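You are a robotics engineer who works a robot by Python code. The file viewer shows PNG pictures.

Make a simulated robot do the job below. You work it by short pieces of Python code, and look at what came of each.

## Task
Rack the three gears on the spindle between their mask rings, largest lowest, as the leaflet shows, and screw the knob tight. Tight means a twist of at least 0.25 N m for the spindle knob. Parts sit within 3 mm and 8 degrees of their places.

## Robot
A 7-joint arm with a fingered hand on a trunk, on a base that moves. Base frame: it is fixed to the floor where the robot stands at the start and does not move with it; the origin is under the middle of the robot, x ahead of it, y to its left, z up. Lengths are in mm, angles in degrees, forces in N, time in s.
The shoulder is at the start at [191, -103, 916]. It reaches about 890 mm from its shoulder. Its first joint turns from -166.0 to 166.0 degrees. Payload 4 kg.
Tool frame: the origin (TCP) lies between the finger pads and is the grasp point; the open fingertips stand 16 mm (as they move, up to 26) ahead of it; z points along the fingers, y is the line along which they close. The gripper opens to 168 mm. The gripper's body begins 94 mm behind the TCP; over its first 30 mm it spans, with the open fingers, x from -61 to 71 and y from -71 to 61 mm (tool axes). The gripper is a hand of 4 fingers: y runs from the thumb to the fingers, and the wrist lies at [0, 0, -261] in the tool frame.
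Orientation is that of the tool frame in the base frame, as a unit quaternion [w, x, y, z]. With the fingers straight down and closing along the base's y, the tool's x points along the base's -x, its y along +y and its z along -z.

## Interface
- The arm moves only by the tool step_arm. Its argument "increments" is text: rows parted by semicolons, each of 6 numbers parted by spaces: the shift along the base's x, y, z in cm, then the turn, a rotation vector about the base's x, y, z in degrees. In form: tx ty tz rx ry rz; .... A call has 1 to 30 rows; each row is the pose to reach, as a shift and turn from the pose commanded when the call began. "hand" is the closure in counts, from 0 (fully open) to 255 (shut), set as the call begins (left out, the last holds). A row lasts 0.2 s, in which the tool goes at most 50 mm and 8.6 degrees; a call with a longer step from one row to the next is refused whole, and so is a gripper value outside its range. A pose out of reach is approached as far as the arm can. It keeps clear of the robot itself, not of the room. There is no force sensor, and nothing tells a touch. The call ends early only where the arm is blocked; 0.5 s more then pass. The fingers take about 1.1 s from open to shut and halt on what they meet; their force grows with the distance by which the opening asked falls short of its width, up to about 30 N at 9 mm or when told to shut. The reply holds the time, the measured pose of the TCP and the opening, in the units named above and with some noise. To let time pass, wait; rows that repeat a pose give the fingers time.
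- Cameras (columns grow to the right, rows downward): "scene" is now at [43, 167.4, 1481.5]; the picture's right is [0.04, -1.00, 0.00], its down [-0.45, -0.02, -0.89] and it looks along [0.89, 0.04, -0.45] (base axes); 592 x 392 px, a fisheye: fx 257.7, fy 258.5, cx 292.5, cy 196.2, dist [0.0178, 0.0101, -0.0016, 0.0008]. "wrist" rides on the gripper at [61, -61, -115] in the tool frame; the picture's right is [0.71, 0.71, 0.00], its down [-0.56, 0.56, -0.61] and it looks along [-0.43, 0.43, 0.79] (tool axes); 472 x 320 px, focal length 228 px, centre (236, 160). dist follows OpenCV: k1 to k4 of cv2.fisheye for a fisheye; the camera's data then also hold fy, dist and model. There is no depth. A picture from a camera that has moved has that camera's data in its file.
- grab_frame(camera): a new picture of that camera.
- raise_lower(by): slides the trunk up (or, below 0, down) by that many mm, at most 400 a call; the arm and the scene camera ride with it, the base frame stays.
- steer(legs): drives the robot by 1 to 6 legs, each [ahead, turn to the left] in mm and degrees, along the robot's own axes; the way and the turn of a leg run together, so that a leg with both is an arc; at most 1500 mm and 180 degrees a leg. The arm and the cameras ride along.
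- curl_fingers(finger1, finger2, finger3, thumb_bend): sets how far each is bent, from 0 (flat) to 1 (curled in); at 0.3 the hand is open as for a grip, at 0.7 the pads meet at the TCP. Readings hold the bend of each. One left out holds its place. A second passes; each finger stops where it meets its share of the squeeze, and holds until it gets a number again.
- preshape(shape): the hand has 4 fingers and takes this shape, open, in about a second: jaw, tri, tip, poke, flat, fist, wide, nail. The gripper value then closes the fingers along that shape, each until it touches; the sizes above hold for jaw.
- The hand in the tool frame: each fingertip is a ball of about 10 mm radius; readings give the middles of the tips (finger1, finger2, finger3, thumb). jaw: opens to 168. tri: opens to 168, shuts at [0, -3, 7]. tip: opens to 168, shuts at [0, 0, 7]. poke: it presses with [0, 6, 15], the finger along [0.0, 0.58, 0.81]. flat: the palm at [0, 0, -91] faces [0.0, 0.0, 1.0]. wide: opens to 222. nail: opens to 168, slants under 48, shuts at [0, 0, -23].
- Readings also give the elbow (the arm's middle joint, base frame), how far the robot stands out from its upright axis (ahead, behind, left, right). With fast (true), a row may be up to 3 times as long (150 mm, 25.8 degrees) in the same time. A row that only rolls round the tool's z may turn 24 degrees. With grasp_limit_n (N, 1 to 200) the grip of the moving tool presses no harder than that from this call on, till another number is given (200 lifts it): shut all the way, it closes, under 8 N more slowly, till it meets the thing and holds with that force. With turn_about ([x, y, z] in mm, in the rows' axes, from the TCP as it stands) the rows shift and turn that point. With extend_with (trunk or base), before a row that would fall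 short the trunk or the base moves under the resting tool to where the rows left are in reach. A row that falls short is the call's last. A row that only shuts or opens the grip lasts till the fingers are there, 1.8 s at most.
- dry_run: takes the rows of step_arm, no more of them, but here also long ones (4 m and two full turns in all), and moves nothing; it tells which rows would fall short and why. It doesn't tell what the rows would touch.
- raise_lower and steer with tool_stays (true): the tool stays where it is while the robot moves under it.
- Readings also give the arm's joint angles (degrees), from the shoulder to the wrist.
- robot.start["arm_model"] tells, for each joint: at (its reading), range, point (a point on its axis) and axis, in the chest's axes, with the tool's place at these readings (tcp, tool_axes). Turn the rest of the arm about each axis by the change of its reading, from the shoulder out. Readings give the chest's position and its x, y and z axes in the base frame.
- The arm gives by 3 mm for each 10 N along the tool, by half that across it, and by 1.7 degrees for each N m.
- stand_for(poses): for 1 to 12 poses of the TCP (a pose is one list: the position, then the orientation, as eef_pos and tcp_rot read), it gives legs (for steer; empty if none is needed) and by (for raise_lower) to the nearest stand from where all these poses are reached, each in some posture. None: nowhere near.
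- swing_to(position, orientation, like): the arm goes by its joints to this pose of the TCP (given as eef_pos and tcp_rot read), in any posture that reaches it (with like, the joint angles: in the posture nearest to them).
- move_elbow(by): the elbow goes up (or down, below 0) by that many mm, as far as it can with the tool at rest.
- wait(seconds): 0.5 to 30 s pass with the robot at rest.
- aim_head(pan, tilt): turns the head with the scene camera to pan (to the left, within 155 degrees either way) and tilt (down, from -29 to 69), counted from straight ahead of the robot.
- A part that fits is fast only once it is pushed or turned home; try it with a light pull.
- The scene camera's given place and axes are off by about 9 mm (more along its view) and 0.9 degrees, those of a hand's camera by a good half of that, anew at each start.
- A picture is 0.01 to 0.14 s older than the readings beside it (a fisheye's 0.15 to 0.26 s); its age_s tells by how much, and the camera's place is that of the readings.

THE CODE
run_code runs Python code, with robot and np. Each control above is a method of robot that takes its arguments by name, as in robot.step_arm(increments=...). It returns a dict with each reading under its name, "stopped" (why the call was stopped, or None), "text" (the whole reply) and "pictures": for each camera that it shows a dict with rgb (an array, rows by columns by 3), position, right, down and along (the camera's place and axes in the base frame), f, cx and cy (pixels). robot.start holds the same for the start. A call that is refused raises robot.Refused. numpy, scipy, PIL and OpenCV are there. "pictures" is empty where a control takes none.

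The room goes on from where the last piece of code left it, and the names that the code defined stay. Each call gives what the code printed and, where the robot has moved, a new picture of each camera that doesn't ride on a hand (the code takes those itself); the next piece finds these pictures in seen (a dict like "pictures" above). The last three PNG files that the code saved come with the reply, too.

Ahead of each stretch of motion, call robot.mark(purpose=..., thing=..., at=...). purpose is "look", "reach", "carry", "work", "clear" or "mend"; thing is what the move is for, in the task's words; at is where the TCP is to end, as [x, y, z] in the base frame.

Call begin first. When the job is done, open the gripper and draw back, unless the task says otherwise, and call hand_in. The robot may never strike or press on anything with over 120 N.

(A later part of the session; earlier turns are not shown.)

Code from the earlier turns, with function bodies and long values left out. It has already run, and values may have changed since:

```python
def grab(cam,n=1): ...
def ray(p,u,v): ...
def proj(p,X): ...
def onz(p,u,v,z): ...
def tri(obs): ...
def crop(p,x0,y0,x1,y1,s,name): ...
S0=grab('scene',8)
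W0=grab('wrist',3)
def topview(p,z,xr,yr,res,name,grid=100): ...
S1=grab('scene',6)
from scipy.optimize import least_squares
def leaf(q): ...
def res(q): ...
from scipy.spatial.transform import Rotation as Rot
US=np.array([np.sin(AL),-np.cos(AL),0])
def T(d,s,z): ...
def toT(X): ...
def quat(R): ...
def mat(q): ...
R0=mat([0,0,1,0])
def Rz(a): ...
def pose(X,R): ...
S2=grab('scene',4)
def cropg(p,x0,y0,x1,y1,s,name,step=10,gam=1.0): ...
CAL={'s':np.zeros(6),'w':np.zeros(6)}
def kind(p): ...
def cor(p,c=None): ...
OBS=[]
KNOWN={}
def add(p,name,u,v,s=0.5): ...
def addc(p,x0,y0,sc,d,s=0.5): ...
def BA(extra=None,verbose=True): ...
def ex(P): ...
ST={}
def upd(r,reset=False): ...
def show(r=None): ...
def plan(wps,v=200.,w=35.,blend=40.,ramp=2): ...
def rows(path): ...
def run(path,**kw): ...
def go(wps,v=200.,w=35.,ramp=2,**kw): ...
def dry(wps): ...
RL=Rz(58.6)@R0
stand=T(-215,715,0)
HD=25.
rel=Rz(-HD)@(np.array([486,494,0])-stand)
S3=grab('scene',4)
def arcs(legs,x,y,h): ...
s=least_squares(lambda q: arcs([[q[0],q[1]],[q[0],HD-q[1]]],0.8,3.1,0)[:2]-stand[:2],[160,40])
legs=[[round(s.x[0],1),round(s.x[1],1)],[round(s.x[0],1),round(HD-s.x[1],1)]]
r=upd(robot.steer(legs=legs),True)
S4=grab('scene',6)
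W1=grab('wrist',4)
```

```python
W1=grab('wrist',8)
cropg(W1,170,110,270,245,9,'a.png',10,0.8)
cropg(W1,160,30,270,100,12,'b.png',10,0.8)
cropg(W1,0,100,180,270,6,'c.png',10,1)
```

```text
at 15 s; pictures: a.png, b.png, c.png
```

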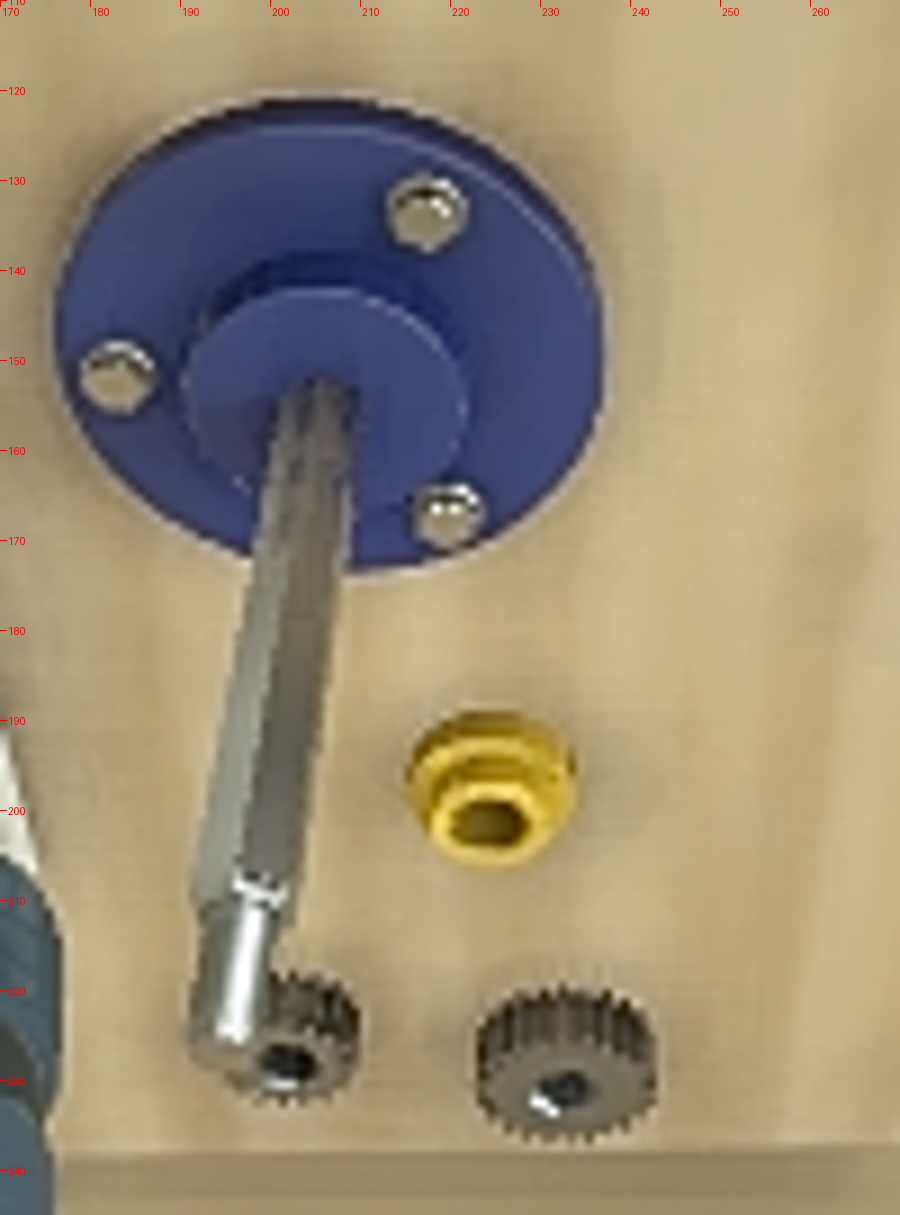

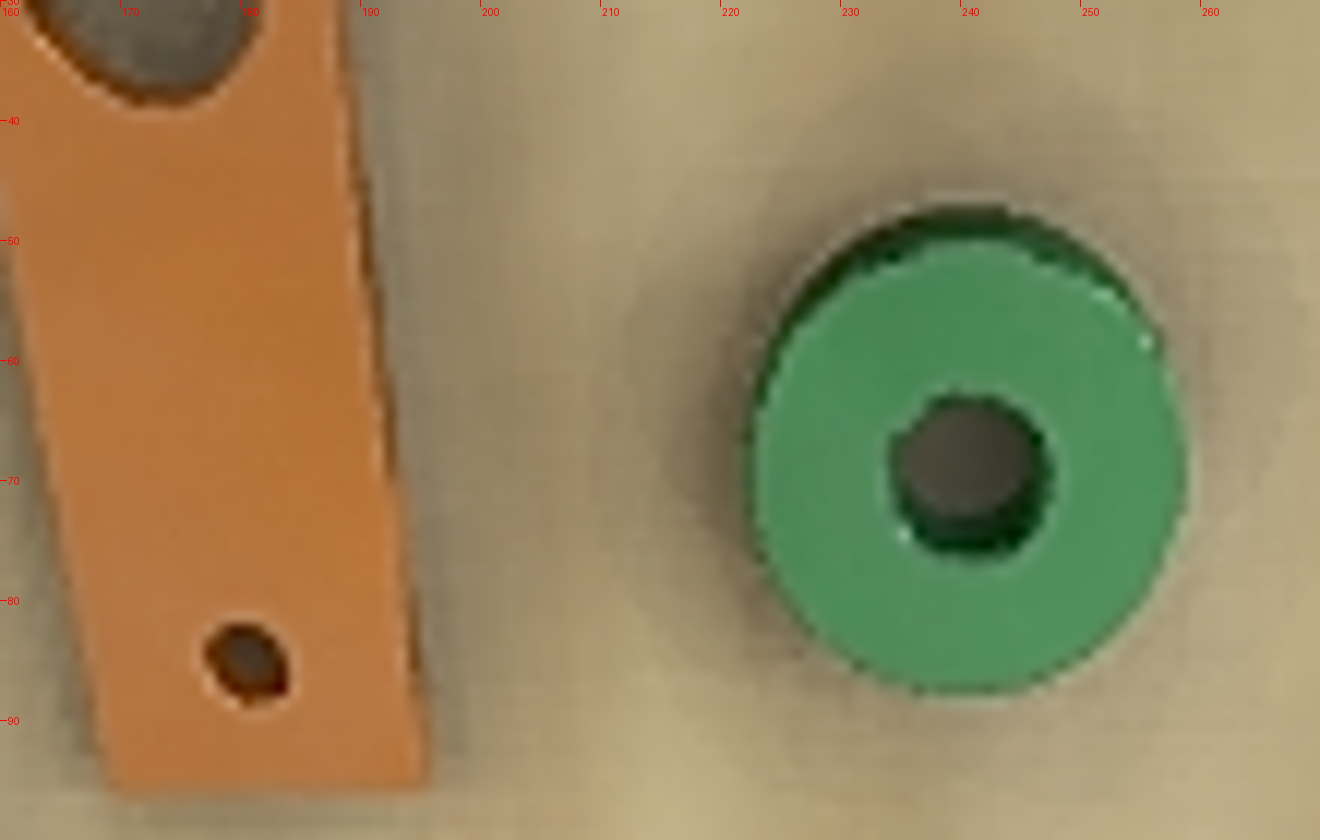

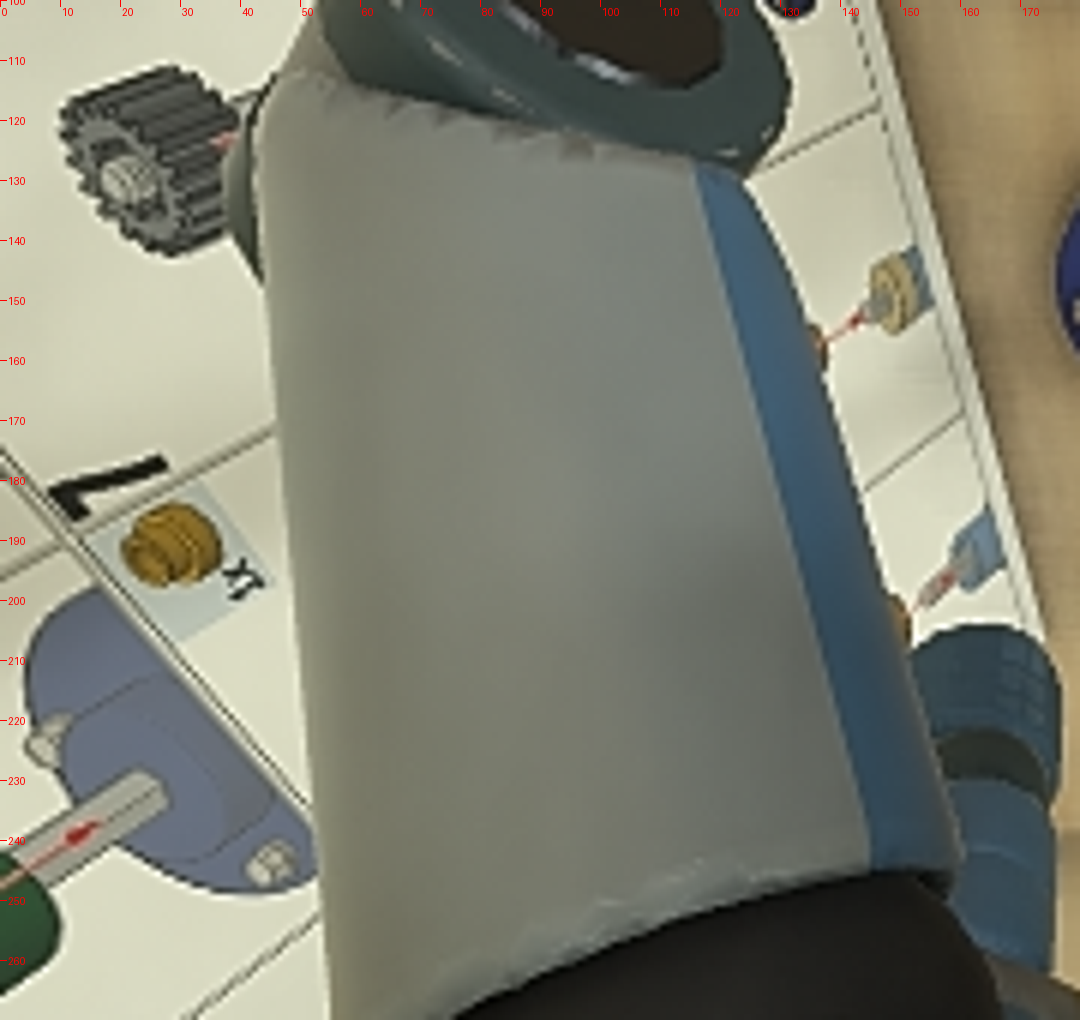

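```python
cropg(S4,150,175,350,270,7,'a.png',10,0.8)
cropg(S4,400,255,520,345,8,'b.png',10,0.8)
cropg(S3,100,140,260,240,8,'c.png',10,0.8)
```

```text
at 15 s; pictures: a.png, b.png, c.png
```

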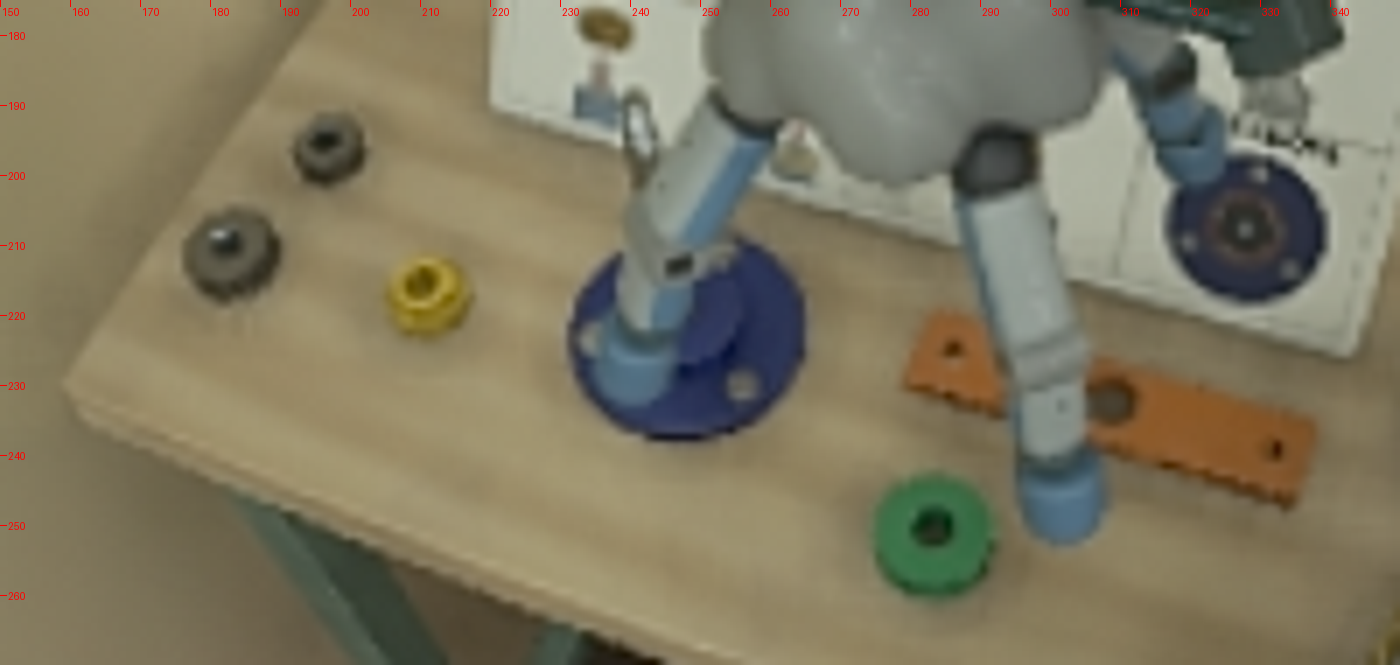

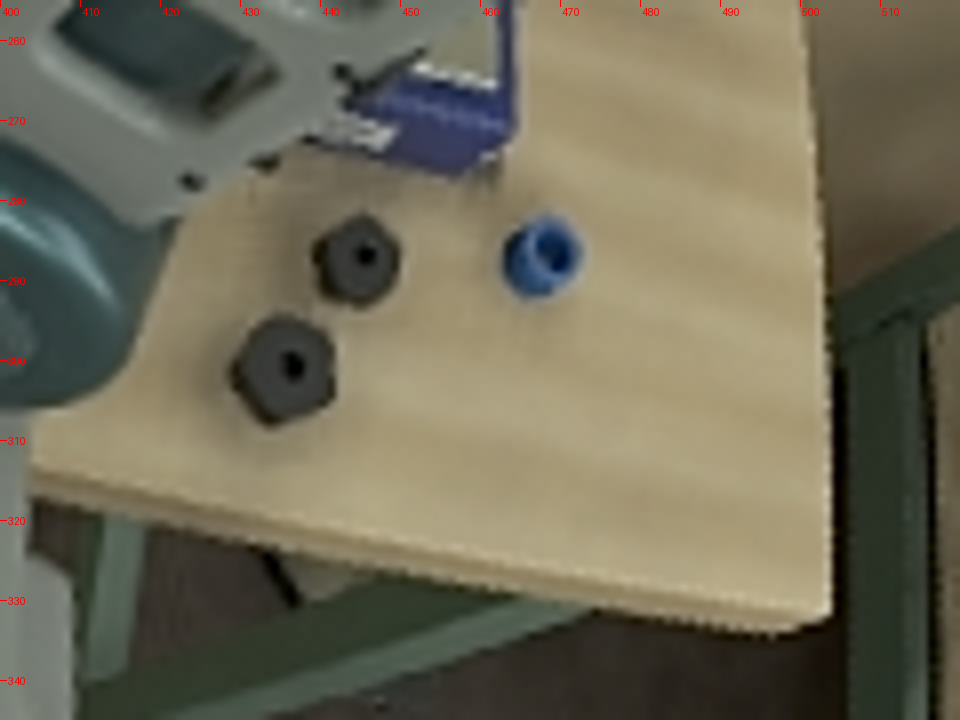

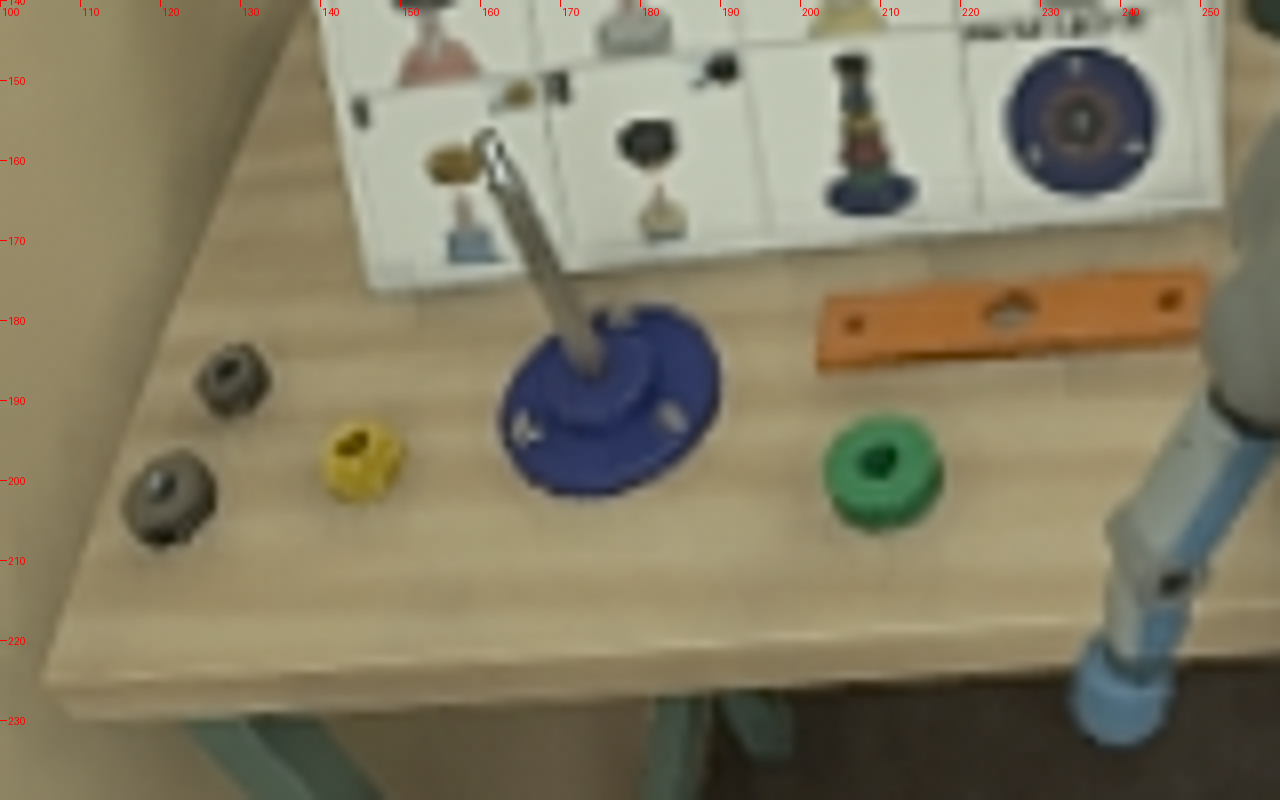

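```python
addc(S4,150,175,7,{'gs':(326,141),'gm':(225,243),'yel':(422,284),'green':(933,527),'barL':(954,348),'barR':(1274,449),'sp':(635,100),'cornL':(62,385),'leafBL':(490,108),'leafBR':(1352,357),'b1':(742,384)})
addc(S4,400,255,8,{'kA':(293,366),'kB':(366,256),'blue':(553,252),'cornR':(832,612)})
addc(S3,100,140,8,{'gs':(229,370),'gm':(160,484),'yel':(352,444),'green':(878,460),'barL':(853,324),'barR':(1169,300),'sp':(485,138),'cornL':(42,683),'leafBL':(369,291),'leafBR':(1223,207),'b1':(671,414),'b2':(525,428)})
addc(W1,170,110,9,{'gs':(287,1063),'gm':(559,1092),'yel':(489,824),'sp':(225,1040),'b1':(426,218),'b2':(116,383)})
addc(W1,160,30,12,{'green':(971,478),'barL':(247,664)})
add(W1,'cornL',811/3,711/3)
def ex(P): return np.array([P['cornL'][2]-P['cornR'][2],(P['leafBL'][2]-P['cornR'][2]-2)/2,(P['leafBR'][2]-P['cornR'][2]-2)/2,P['kB'][2]-P['kC'][2],P['barL'][2]-P['barR'][2]])
P=BA(ex)
```

```text
cal [ 8.79  1.08 10.54  0.18  0.72  0.09] [-2.57 -1.64 -6.46  0.19 -0.35  0.52] rms 0.78
b1 [499.2 594.9 895.3] [112.8 329.9 895.3] [[-0.2, -0.3], [-0.1, -0.1], [0.1, -0.2]]
b2 [563.6 734.2 778.5] [208.2 209.6 778.5] [[3.3, 0.6], [-0.1, 0.7]]
barL [562.3 531.2 890.4] [159.2 406.6 890.4] [[-0.4, 0.2], [0.3, -0.1], [-0.3, 0.4], [0.2, -0.1], [-0.1, -0.1]]
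barR [593.  394.1 890.3] [156.7 547.1 890.3] [[-0.2, 0.2], [0.3, -0.2], [-0.2, 0.0], [0.2, 0.0]]
blue [656.5 -45.7 896.7] [115.  989.5 896.7] [[-0.1, -0.3], [0.1, -0.1], [-0.1, -0.2]]
cornL [324.3 862.6 880.2] [  5.7  28.5 880.2] [[-0.2, 0.3], [-0.1, -0.9], [-0.1, 0.2], [0.2, -0.2], [-0.0, -0.4]]
cornR [ 578.8 -220.1  880.1] [  -1.5 1140.8  880.1] [[-0.2, -0.1], [-0.0, 0.1], [0.1, -0.4], [-0.4, 0.2]]
gm [424.  839.4 896.4] [ 97.2  74.5 896.4] [[-0.4, 0.5], [0.5, 0.1], [0.3, -0.4], [0.1, 0.2], [0.0, 0.2]]
green [485.7 490.7 897.9] [ 75.2 428.  897.9] [[-0.2, 0.6], [0.1, -0.3], [-0.8, 1.8], [-0.2, 0.1], [0.1, 0.2], [-0.0, -0.1]]
gs [492.2 839.7 896.9] [163.6  90.3 896.9] [[0.1, 0.3], [0.1, -0.4], [-0.0, -0.1], [-0.2, -0.1], [0.1, -0.2]]
kA [565.3  47.3 900.5] [ 48.3 877.7 900.5] [[-0.1, -0.2], [-0.0, -0.1], [0.0, 0.4], [0.0, 0.0], [0.0, -0.2]]
kB [617.1  32.7 900.2] [ 95.2 904.  900.2] [[-0.0, -0.2], [0.3, -0.0], [-0.0, 0.2], [0.1, -0.0], [-0.2, -0.2]]
kC [593.6 129.4 900.3] [ 95.1 804.5 900.3] [[0.1, -0.2], [-0.1, 0.2], [-0.0, -0.0]]
leafBL [558.7 795.2 881.9] [217.7 149.2 881.9] [[-0.4, 0.1], [0.1, -0.4], [0.0, -0.0], [0.5, 0.2]]
leafBR [656.1 386.5 882.7] [216.3 569.3 882.7] [[0.4, -0.4], [-0.6, 0.1], [0.1, -0.2], [0.1, 0.4]]
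leafTL [ 730.6  853.5 1131.8] [ 398.5  132.9 1131.8] [[0.1, 0.1], [-0.1, -0.1]]
leafTR [ 825.5  426.6 1133.5] [ 390.4  570.2 1133.5] [[0.2, 0.2], [-0.1, -0.2]]
sp [ 510.2  632.5 1042.4] [ 132.4  296.  1042.4] [[0.0, 0.8], [0.4, -0.1], [-0.2, -0.0], [0.3, 0.1], [-0.1, 0.2]]
yel [459.7 743.6 896.9] [109.4 176.1 896.9] [[-0.3, 0.1], [0.1, -0.6], [-0.1, -0.3], [0.1, 0.2], [0.1, -0.4]]
f2_0 [ 1.6 -0.9]; f1_0 [1.3 0.8]; th_0 [0.7 1.9]; f3_0 [ 1.5 -0.2]; f2_0 [-0.3  0.8]; f1_0 [-1.4  0.2]; th_0 [-2.1 -0.8]; f2_0 [0.4 0.9]; f1_0 [-0.9  0.2]; th_0 [-1.8  0.3];
at 15 s; pictures: none, as the robot has not moved
```

```python
OBS[:]=[o for o in OBS if not (o[1]=='b2' and o[0] is W1)]
addc(W1,170,110,9,{'b2':(447,522),'b3':(116,383)})
P=BA(ex,False); print(CAL,P['green'],P['sp'],P['b2'],P['cornL'])
r=go([([486,491,965],RL)],hand=125)
print(r['fingertips'],r['bend'])
W2=grab('wrist',6); S5=grab('scene',4)
cropg(W2,0,0,472,320,3,'a.png',20)
cropg(S5,150,130,370,290,6,'b.png',20)
```

```text
{'s': array([ 9.35084794,  1.36144843, 10.58227081,  0.19832231,  0.68772869,
        0.09097501]), 'w': array([-2.88348677, -1.1342617 , -6.86160083,  0.30535374, -0.28782679,
        0.65967096])} [485.53201169 490.28258976 898.23596252] [ 510.45792527  632.52696392 1042.31337369] [483.51675706 663.22983432 893.88806367] [324.33194582 862.82311699 879.86850047]
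t 16.2 pos [485.6, 489.3, 965.0] T [ 74.7 429.3 965. ] cmd-err [-0.4 -1.7  0. ] [-0.5  0.1  0.1] w 84.3 J [4.9, -69.6, -4.4, 131.1, -0.3, 53.6, -58.9] elbT [  17.  674. 1372.] trunk [-587.0, 3.0] stopped None
[[52.2, 0.2, 5.3], [-0.2, 51.7, 5.9], [-52.1, 0.6, 5.9], [-0.2, -50.4, 6.4]] [0.5, 0.5, 0.5, 0.5]
at 16 s; pictures: scene, a.png, b.png
```

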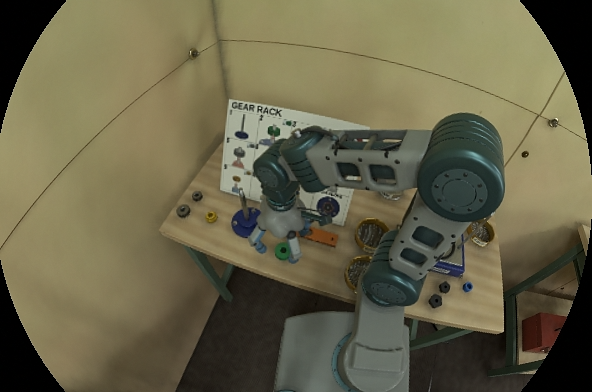

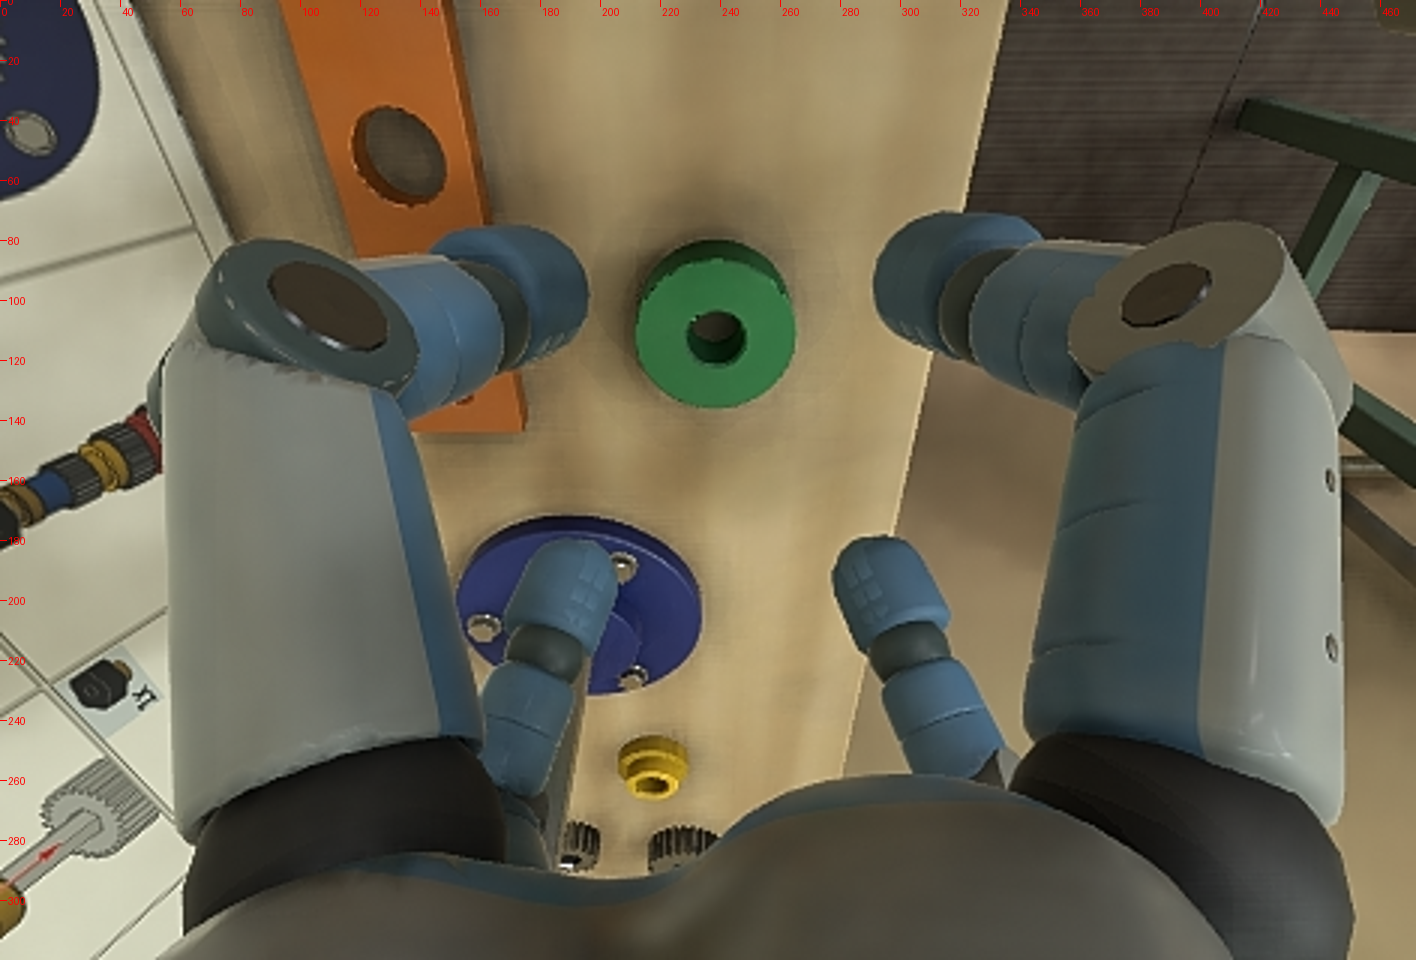

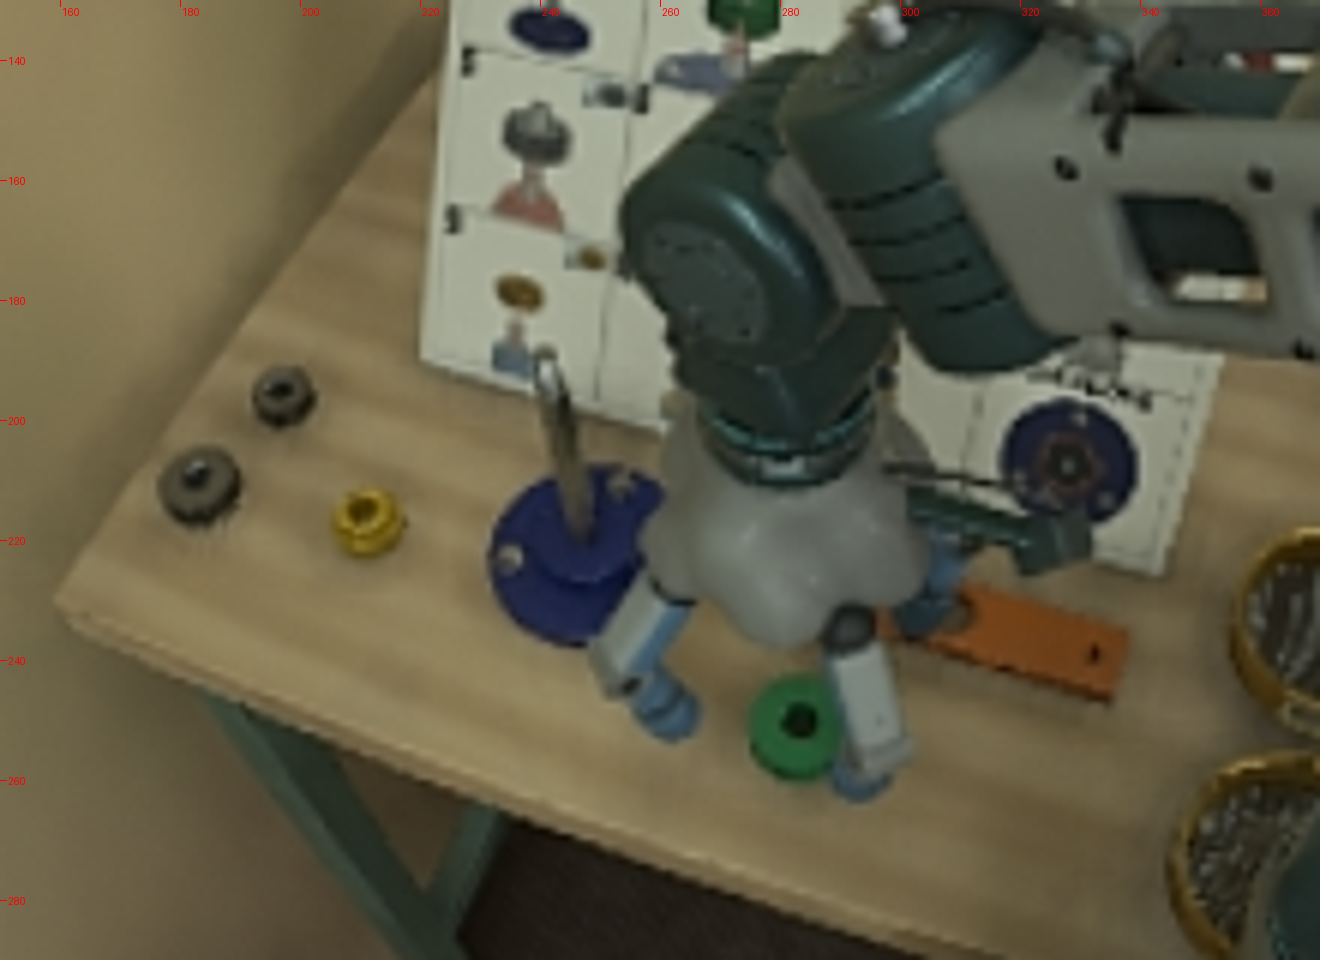

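```python
W2=grab('wrist',8)
a=cropg(W2,0,130,70,310,7,None,10,0.7).rotate(90,expand=True); a.save('a.png')
cropg(W2,145,70,275,275,6,'b.png',10,0.8)
print(robot.wait.__doc__ if hasattr(robot.wait,'__doc__') else '')
r=robot.grab_frame(camera='wrist'); print({k:v for k,v in r.items() if k not in('pictures',)}); print({k:v for k,v in W2.items() if 'rgb' not in k})
```

```text
None
{'stopped': None, 'text': 'taken', 'taken': ''}
{'position': array([ 506.1,  407.9, 1080. ]), 'right': array([-0.9712, -0.2381,  0.0043]), 'down': array([-0.186 ,  0.7693,  0.6113]), 'along': array([-0.1489,  0.5929, -0.7914]), 'f': 228.2, 'cx': 236.0, 'cy': 160.0, 'age_s': 0.097}
at 16 s; pictures: a.png, b.png
```

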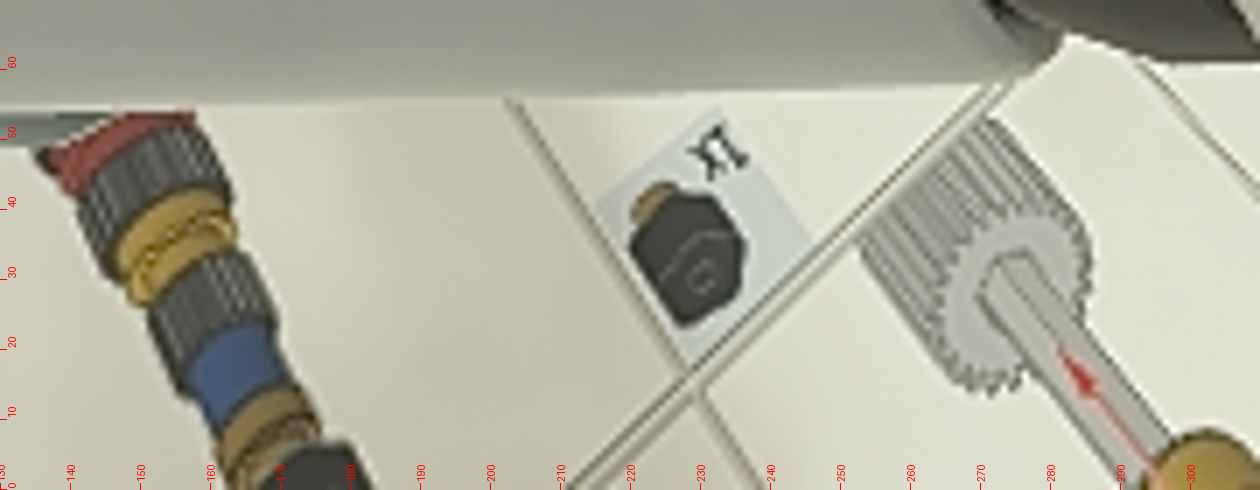

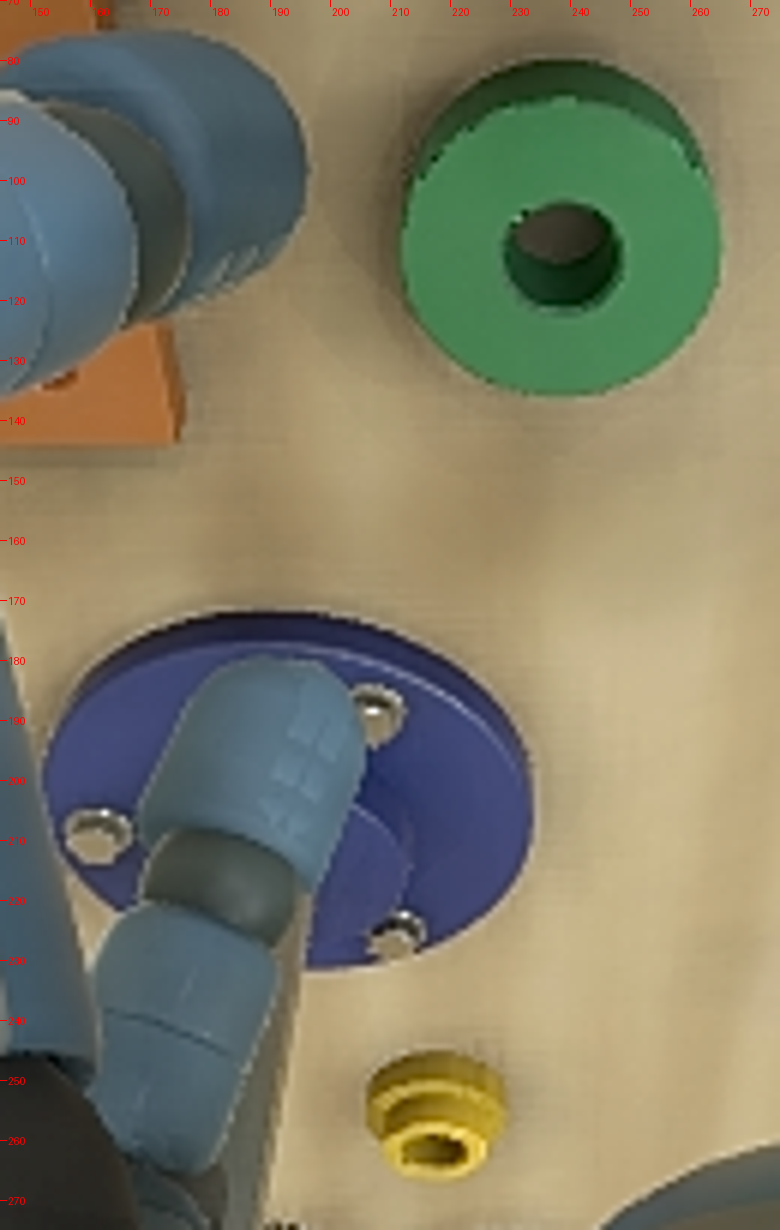

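```python
from scipy.ndimage import map_coordinates, gaussian_filter
def samp(img,uv): return np.stack([map_coordinates(img[...,c],[uv[:,1]-0.5,uv[:,0]-0.5],order=1,mode='nearest') for c in range(3)],1)
def circ(C,r,th,Rm=np.eye(3)): return np.array(C)+(np.stack([r*np.cos(th),r*np.sin(th),0*th],1))@Rm.T
def edgepts(p,C,r,ang=(0,360),n=48,rng=2.5,Rm=np.eye(3)):
    q=cor(p); th=np.radians(np.linspace(ang[0],ang[1],n,endpoint=False))
    a=proj(q,circ(C,r,th,Rm)); t=proj(q,circ(C,r,th+0.01,Rm))-a; t/=np.linalg.norm(t,axis=1)[:,None]; nn=np.stack([t[:,1],-t[:,0]],1)
    ss=np.arange(-rng,rng+.01,0.1); out=[]
    for ai,ni,ti in zip(a,nn,t):
        pr=np.mean([samp(p['rgbf'],ai+ti*o+ss[:,None]*ni) for o in(-.5,0,.5)],0); pr=gaussian_filter(pr,(4,0),mode='nearest')
        g=np.linalg.norm(np.gradient(pr,axis=0),axis=1); k=g.argmax()
        if 1<k<len(ss)-2: out.append(ai+ss[k]*ni)
    return np.array(out)
def fitc(p,C,r,ang=(0,360),rng=2.5,it=3,fixr=False):
    C=np.array(C,float); q=cor(p)
    for i in range(it):
        e=edgepts(p,C,r,ang,rng=rng if i==0 else min(rng,1.6))
        X=np.array([onz(q,u,v,C[2]) for u,v in e])
        s=least_squares(lambda x: np.hypot(X[:,0]-x[0],X[:,1]-x[1])-(r if fixr else x[2]),[C[0],C[1],r],loss='soft_l1',f_scale=0.2)
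        C[:2]=s.x[:2]; r=s.x[2]
    return C,r,np.median(np.abs(s.fun)),proj(q,C)[0]
addc(W2,145,70,6,{'green':(562,255),'yel':(435,1151),'b1':(374,720),'b3':(98,843),'b2':(397,942)})
addc(S5,150,130,6,{'b2':(509,555),'b3':(620,482),'sp':(546,356)})
P=BA(ex,False); print(CAL,P['green'],P['cornL'])
for W in (W1,W2):
    print(fitc(W,P['green'],23),fitc(W,P['green'],8.7))
```

```text
{'s': array([ 9.23450263,  1.32608883, 10.64669386,  0.19536427,  0.69746882,
        0.09220194]), 'w': array([-3.12339587, -0.89047146, -6.40500908,  0.34938395, -0.27430735,
        0.69206158])} [486.03914401 490.57243739 897.47311439] [324.52074793 863.00334038 879.56451293]
(array([485.56423676, 491.14078498, 897.47311439]), np.float64(23.771145934371816), np.float64(0.27575367569356324), array([240.77455199,  70.11372361])) (array([485.43007845, 490.77412197, 897.47311439]), np.float64(8.783486935259475), np.float64(0.24659936792277382), array([240.93831331,  69.85301153]))
(array([486.18782262, 491.22935916, 897.47311439]), np.float64(23.880548612983617), np.float64(0.2074868189964132), array([238.57702803, 113.27227759])) (array([485.85102704, 490.81130018, 897.47311439]), np.float64(8.794199781723558), np.float64(0.1899792246721228), array([239.05390008, 112.92888833]))
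at 16 s; pictures: none, as the robot has not moved
```

```python
go([([486,491.5,898.5],RL)],v=120,hand=145)
def grip(n=15,hand=255,rows_=1):
    r=robot.step_arm(increments='; '.join(['0 0 0 0 0 0']*rows_),hand=hand,grasp_limit_n=n); upd(r); show(); print(r['fingertips'],r['bend']); return r
W3a=grab('wrist',4)
grip(15)
W3=grab('wrist',6)
cropg(W3a,100,60,380,300,4,'a.png',20)
cropg(W3,100,60,380,300,4,'b.png',20)
```

```text
t 17.6 pos [486.7, 490.3, 897.9] T [ 76.1 428.6 897.9] cmd-err [ 0.7 -1.2 -0.6] [-0.5  0.1  0.1] w 72.5 J [4.3, -68.7, 5.5, 136.1, -0.2, 38.8, -59.3] elbT [  29.  625. 1362.] trunk [-587.0, 3.0] stopped None
t 19.4 pos [486.7, 490.2, 898.2] T [ 76.  428.7 898.2] cmd-err [ 0.7 -1.3 -0.3] [-0.1  0.2  0.1] w 44.1 J [4.3, -68.8, 5.5, 136.1, -0.2, 38.7, -59.3] elbT [  25.  625. 1359.] trunk [-587.0, 3.0] stopped None
[[30.7, 0.2, 5.8], [-0.2, 30.6, 6.7], [-30.0, 0.2, 6.3], [-0.2, -28.7, 5.9]] [0.6, 0.6, 0.61, 0.6]
at 19 s; pictures: scene, a.png, b.png
```

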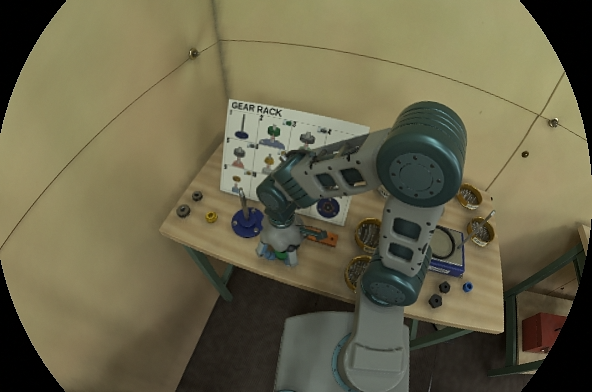

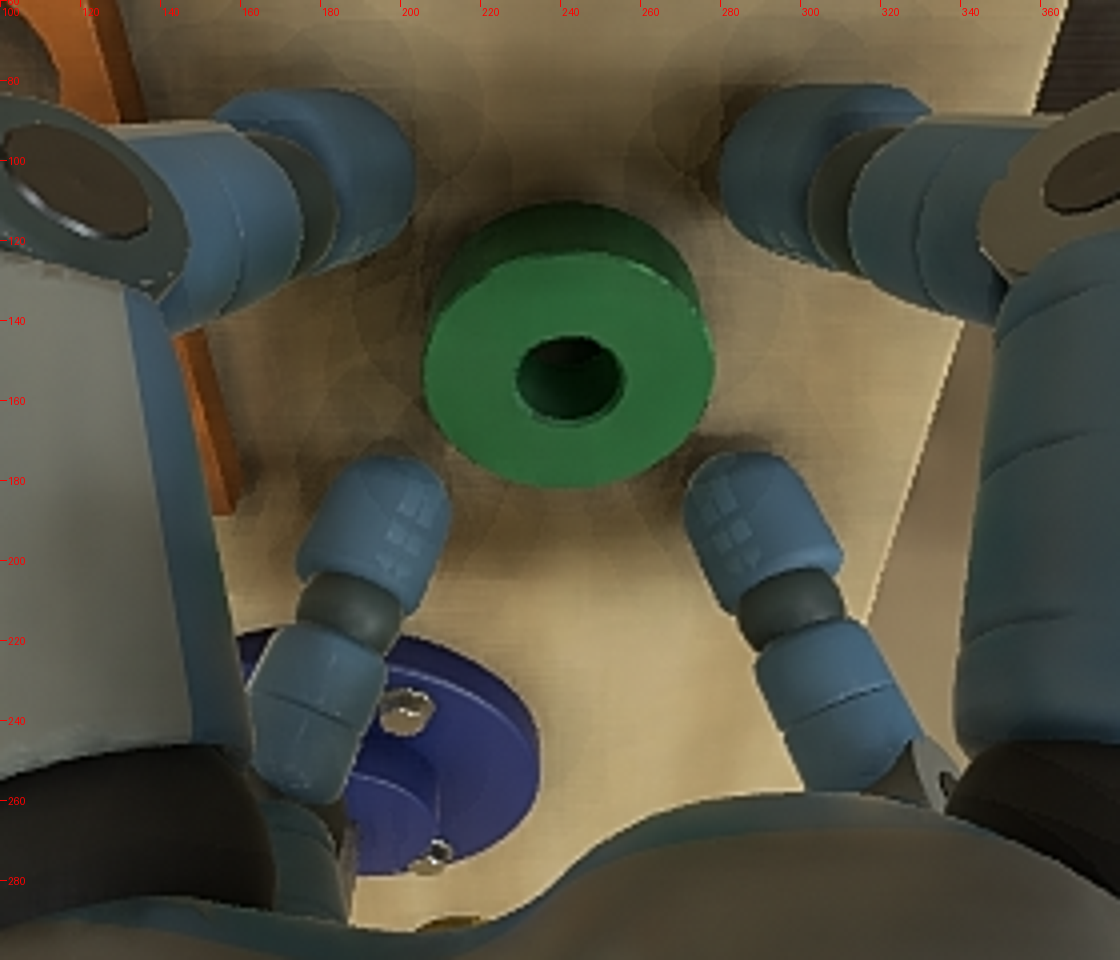

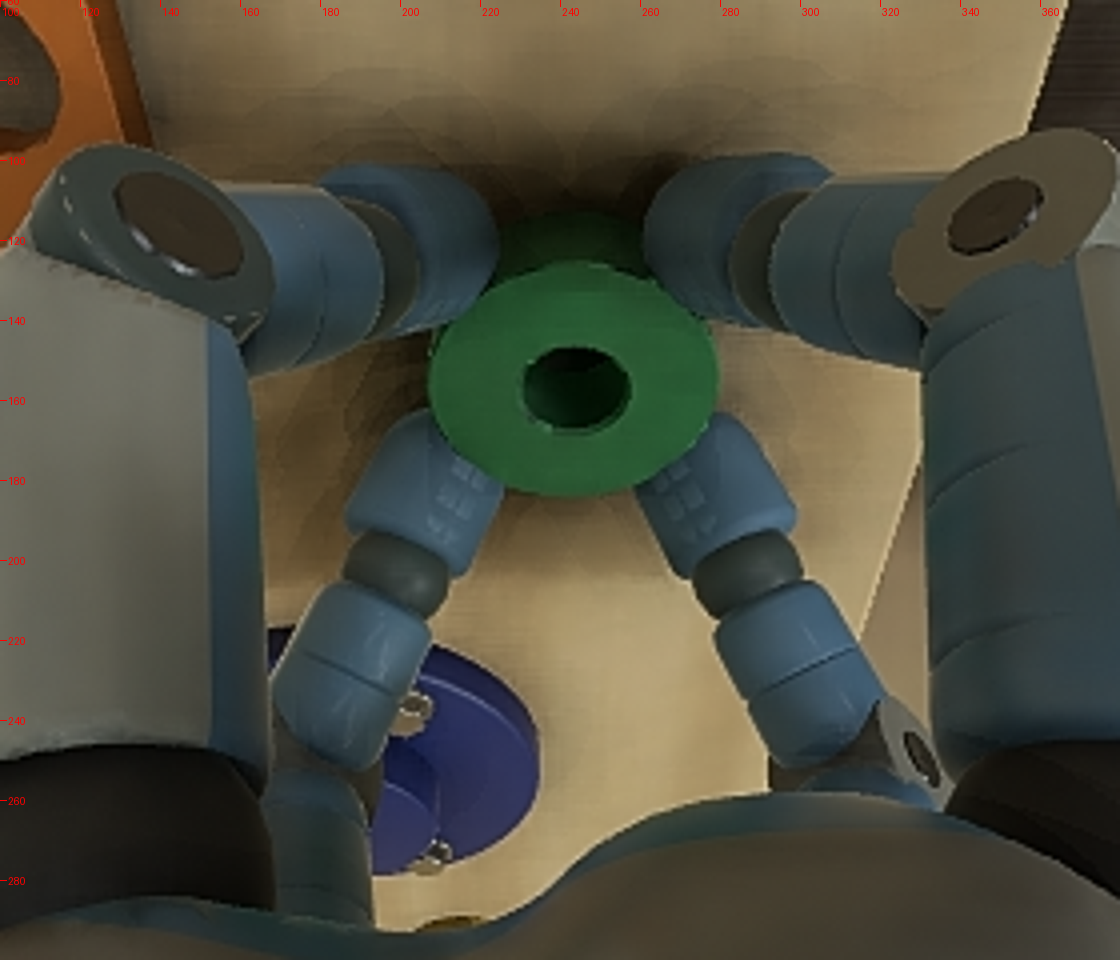

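```python
def tagw(W):
    # tool pose from the picture's nominal camera pose
    Rc=np.stack([W['right'],W['down'],W['along']],1); U,_,Vt=np.linalg.svd(Rc); Rc=U@Vt
    R=Rc@RCT.T; return W['position']-R@PCT,R
_Rc=np.stack([W0['right'],W0['down'],W0['along']],1)
al=np.array([-0.4342,0.4342,0.7893]); al/=np.linalg.norm(al); rt=np.array([1,1,0])/2**.5; RCT=np.stack([rt,np.cross(al,rt),al],1)
print((R0.T@_Rc).round(4),RCT.round(4),R0.T@(W0['position']-np.array(robot.start['eef_pos'])))
print(ST['R'].T@(W3['position']-ST['p']),(ST['R'].T@np.stack([W3['right'],W3['down'],W3['along']],1)).round(4))
for z in (894,896,898,900):
    print(z,[ (lambda f:(f[0][:2].round(2).tolist(),round(f[1],2)))(fitc(W,[486,491,z],23.8,rng=3)) for W in (W1,W2,W3a)])
robot.mark(purpose="carry",thing="green mask ring",at=[510,632,955])
SP=P['sp'].copy()
go([([486,492,990],RL),(SP+70*US+[0,0,45],RL)],v=220)
W4=grab('wrist',8); S6=grab('scene',4)
cropg(W4,100,40,380,300,4,'a.png',20)
```

```text
[[ 7.067e-01 -5.581e-01 -4.348e-01]
 [ 7.075e-01  5.580e-01  4.337e-01]
 [ 6.000e-04 -6.141e-01  7.893e-01]] [[ 0.7071 -0.5581 -0.4342]
 [ 0.7071  0.5581  0.4342]
 [ 0.     -0.614   0.7893]] [  59.1  -59.4 -115.4]
[  58.78891581  -59.44063217 -115.01241074] [[ 7.076e-01 -5.590e-01 -4.322e-01]
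 [ 7.067e-01  5.602e-01  4.323e-01]
 [ 3.000e-04 -6.113e-01  7.914e-01]]
894 [([486.12, 490.89], np.float64(25.26)), ([485.73, 492.85], np.float64(24.32)), ([486.33, 492.51], np.float64(24.31))]
896 [([485.43, 491.53], np.float64(23.89)), ([485.98, 491.92], np.float64(24.07)), ([486.74, 491.12], np.float64(23.93))]
898 [([485.61, 490.99], np.float64(23.73)), ([486.24, 491.0], np.float64(23.82)), ([487.16, 489.71], np.float64(23.53))]
900 [([485.78, 490.44], np.float64(23.58)), ([486.52, 490.06], np.float64(23.56)), ([487.57, 488.32], np.float64(23.13))]
t 21.5 pos [524.8, 562.9, 1087.3] T [ 130.2  367.  1087.3] cmd-err [-2.2 -1.2 -0.1] [-0.1  0.2  0.1] w 44.2 J [-0.9, -55.8, 0.8, 99.7, -0.8, 79.7, -66.4] elbT [  26.  633. 1363.] trunk [-587.0, 3.0] stopped None
at 22 s; pictures: scene, a.png
```

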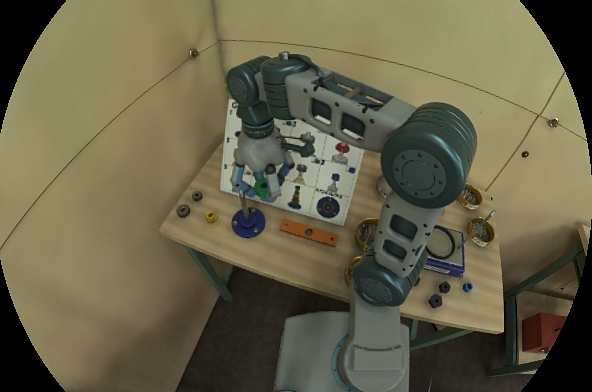

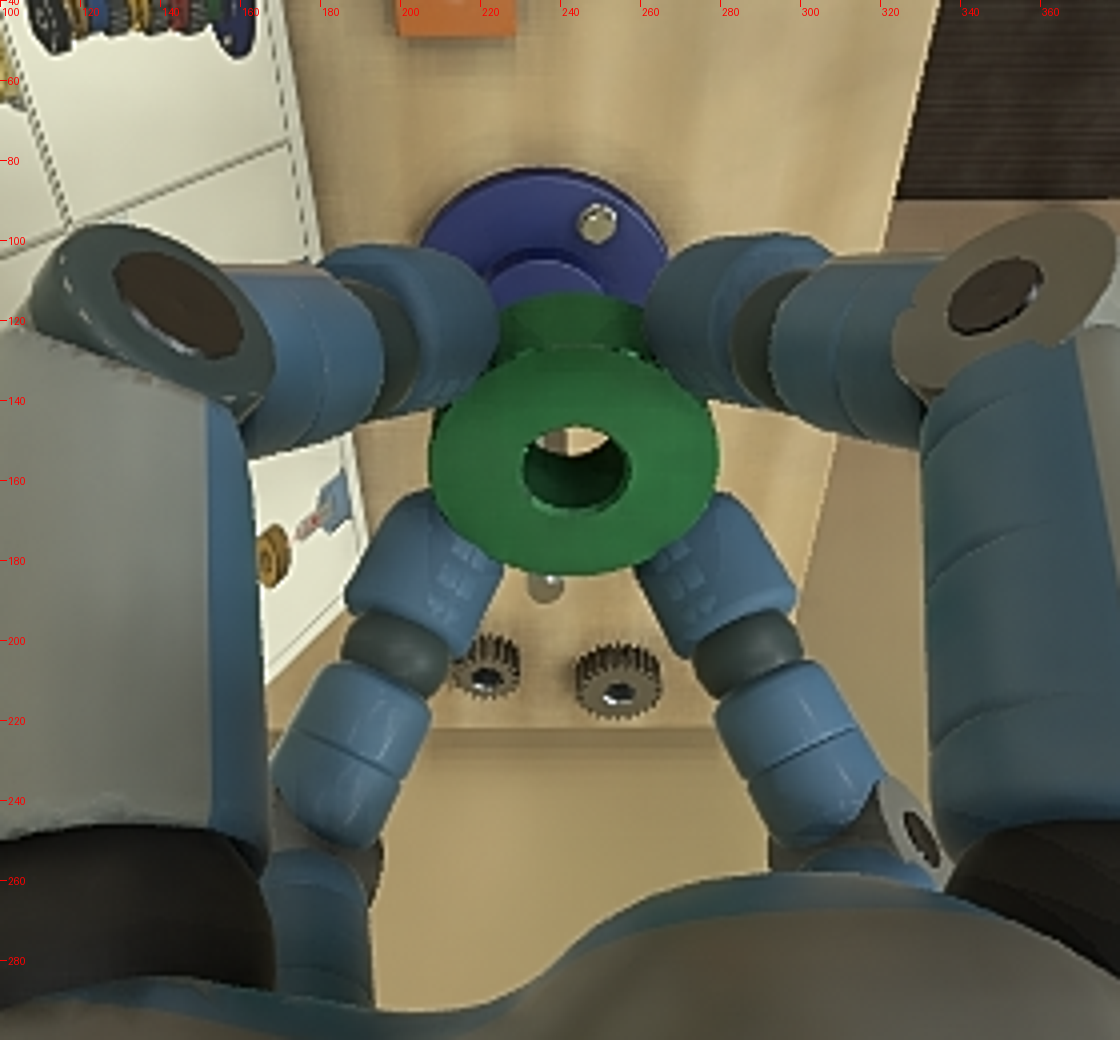

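```python
cropg(W4,205,170,275,225,16,'a.png',5,0.8)
cropg(W4,195,75,285,190,9,'b.png',10,0.8)
print(ST['R'].T@(W4['position']-ST['p']),(ST['R'].T@np.stack([W4['right'],W4['down'],W4['along']],1)).round(4))
print(proj(cor(W4),SP))
ps=[robot.grab_frame(camera='wrist')['pictures']['wrist'] for i in range(4)]
print([p['position'] for p in ps],[p['along'] for p in ps])
```

```text
[  59.68778116  -58.34883857 -115.00713812] [[ 0.7071 -0.5571 -0.4355]
 [ 0.7071  0.559   0.4331]
 [ 0.0023 -0.6142  0.7892]]
[[237.20171349 185.90724844]]
[array([ 544. ,  481.8, 1202.4]), array([ 544. ,  481.8, 1202.4]), array([ 544. ,  481.8, 1202.4]), array([ 544. ,  481.8, 1202.4])] [array([-0.1462,  0.5956, -0.7899]), array([-0.1462,  0.5956, -0.7899]), array([-0.1462,  0.5956, -0.7899]), array([-0.1462,  0.5956, -0.7899])]
at 22 s; pictures: a.png, b.png
```

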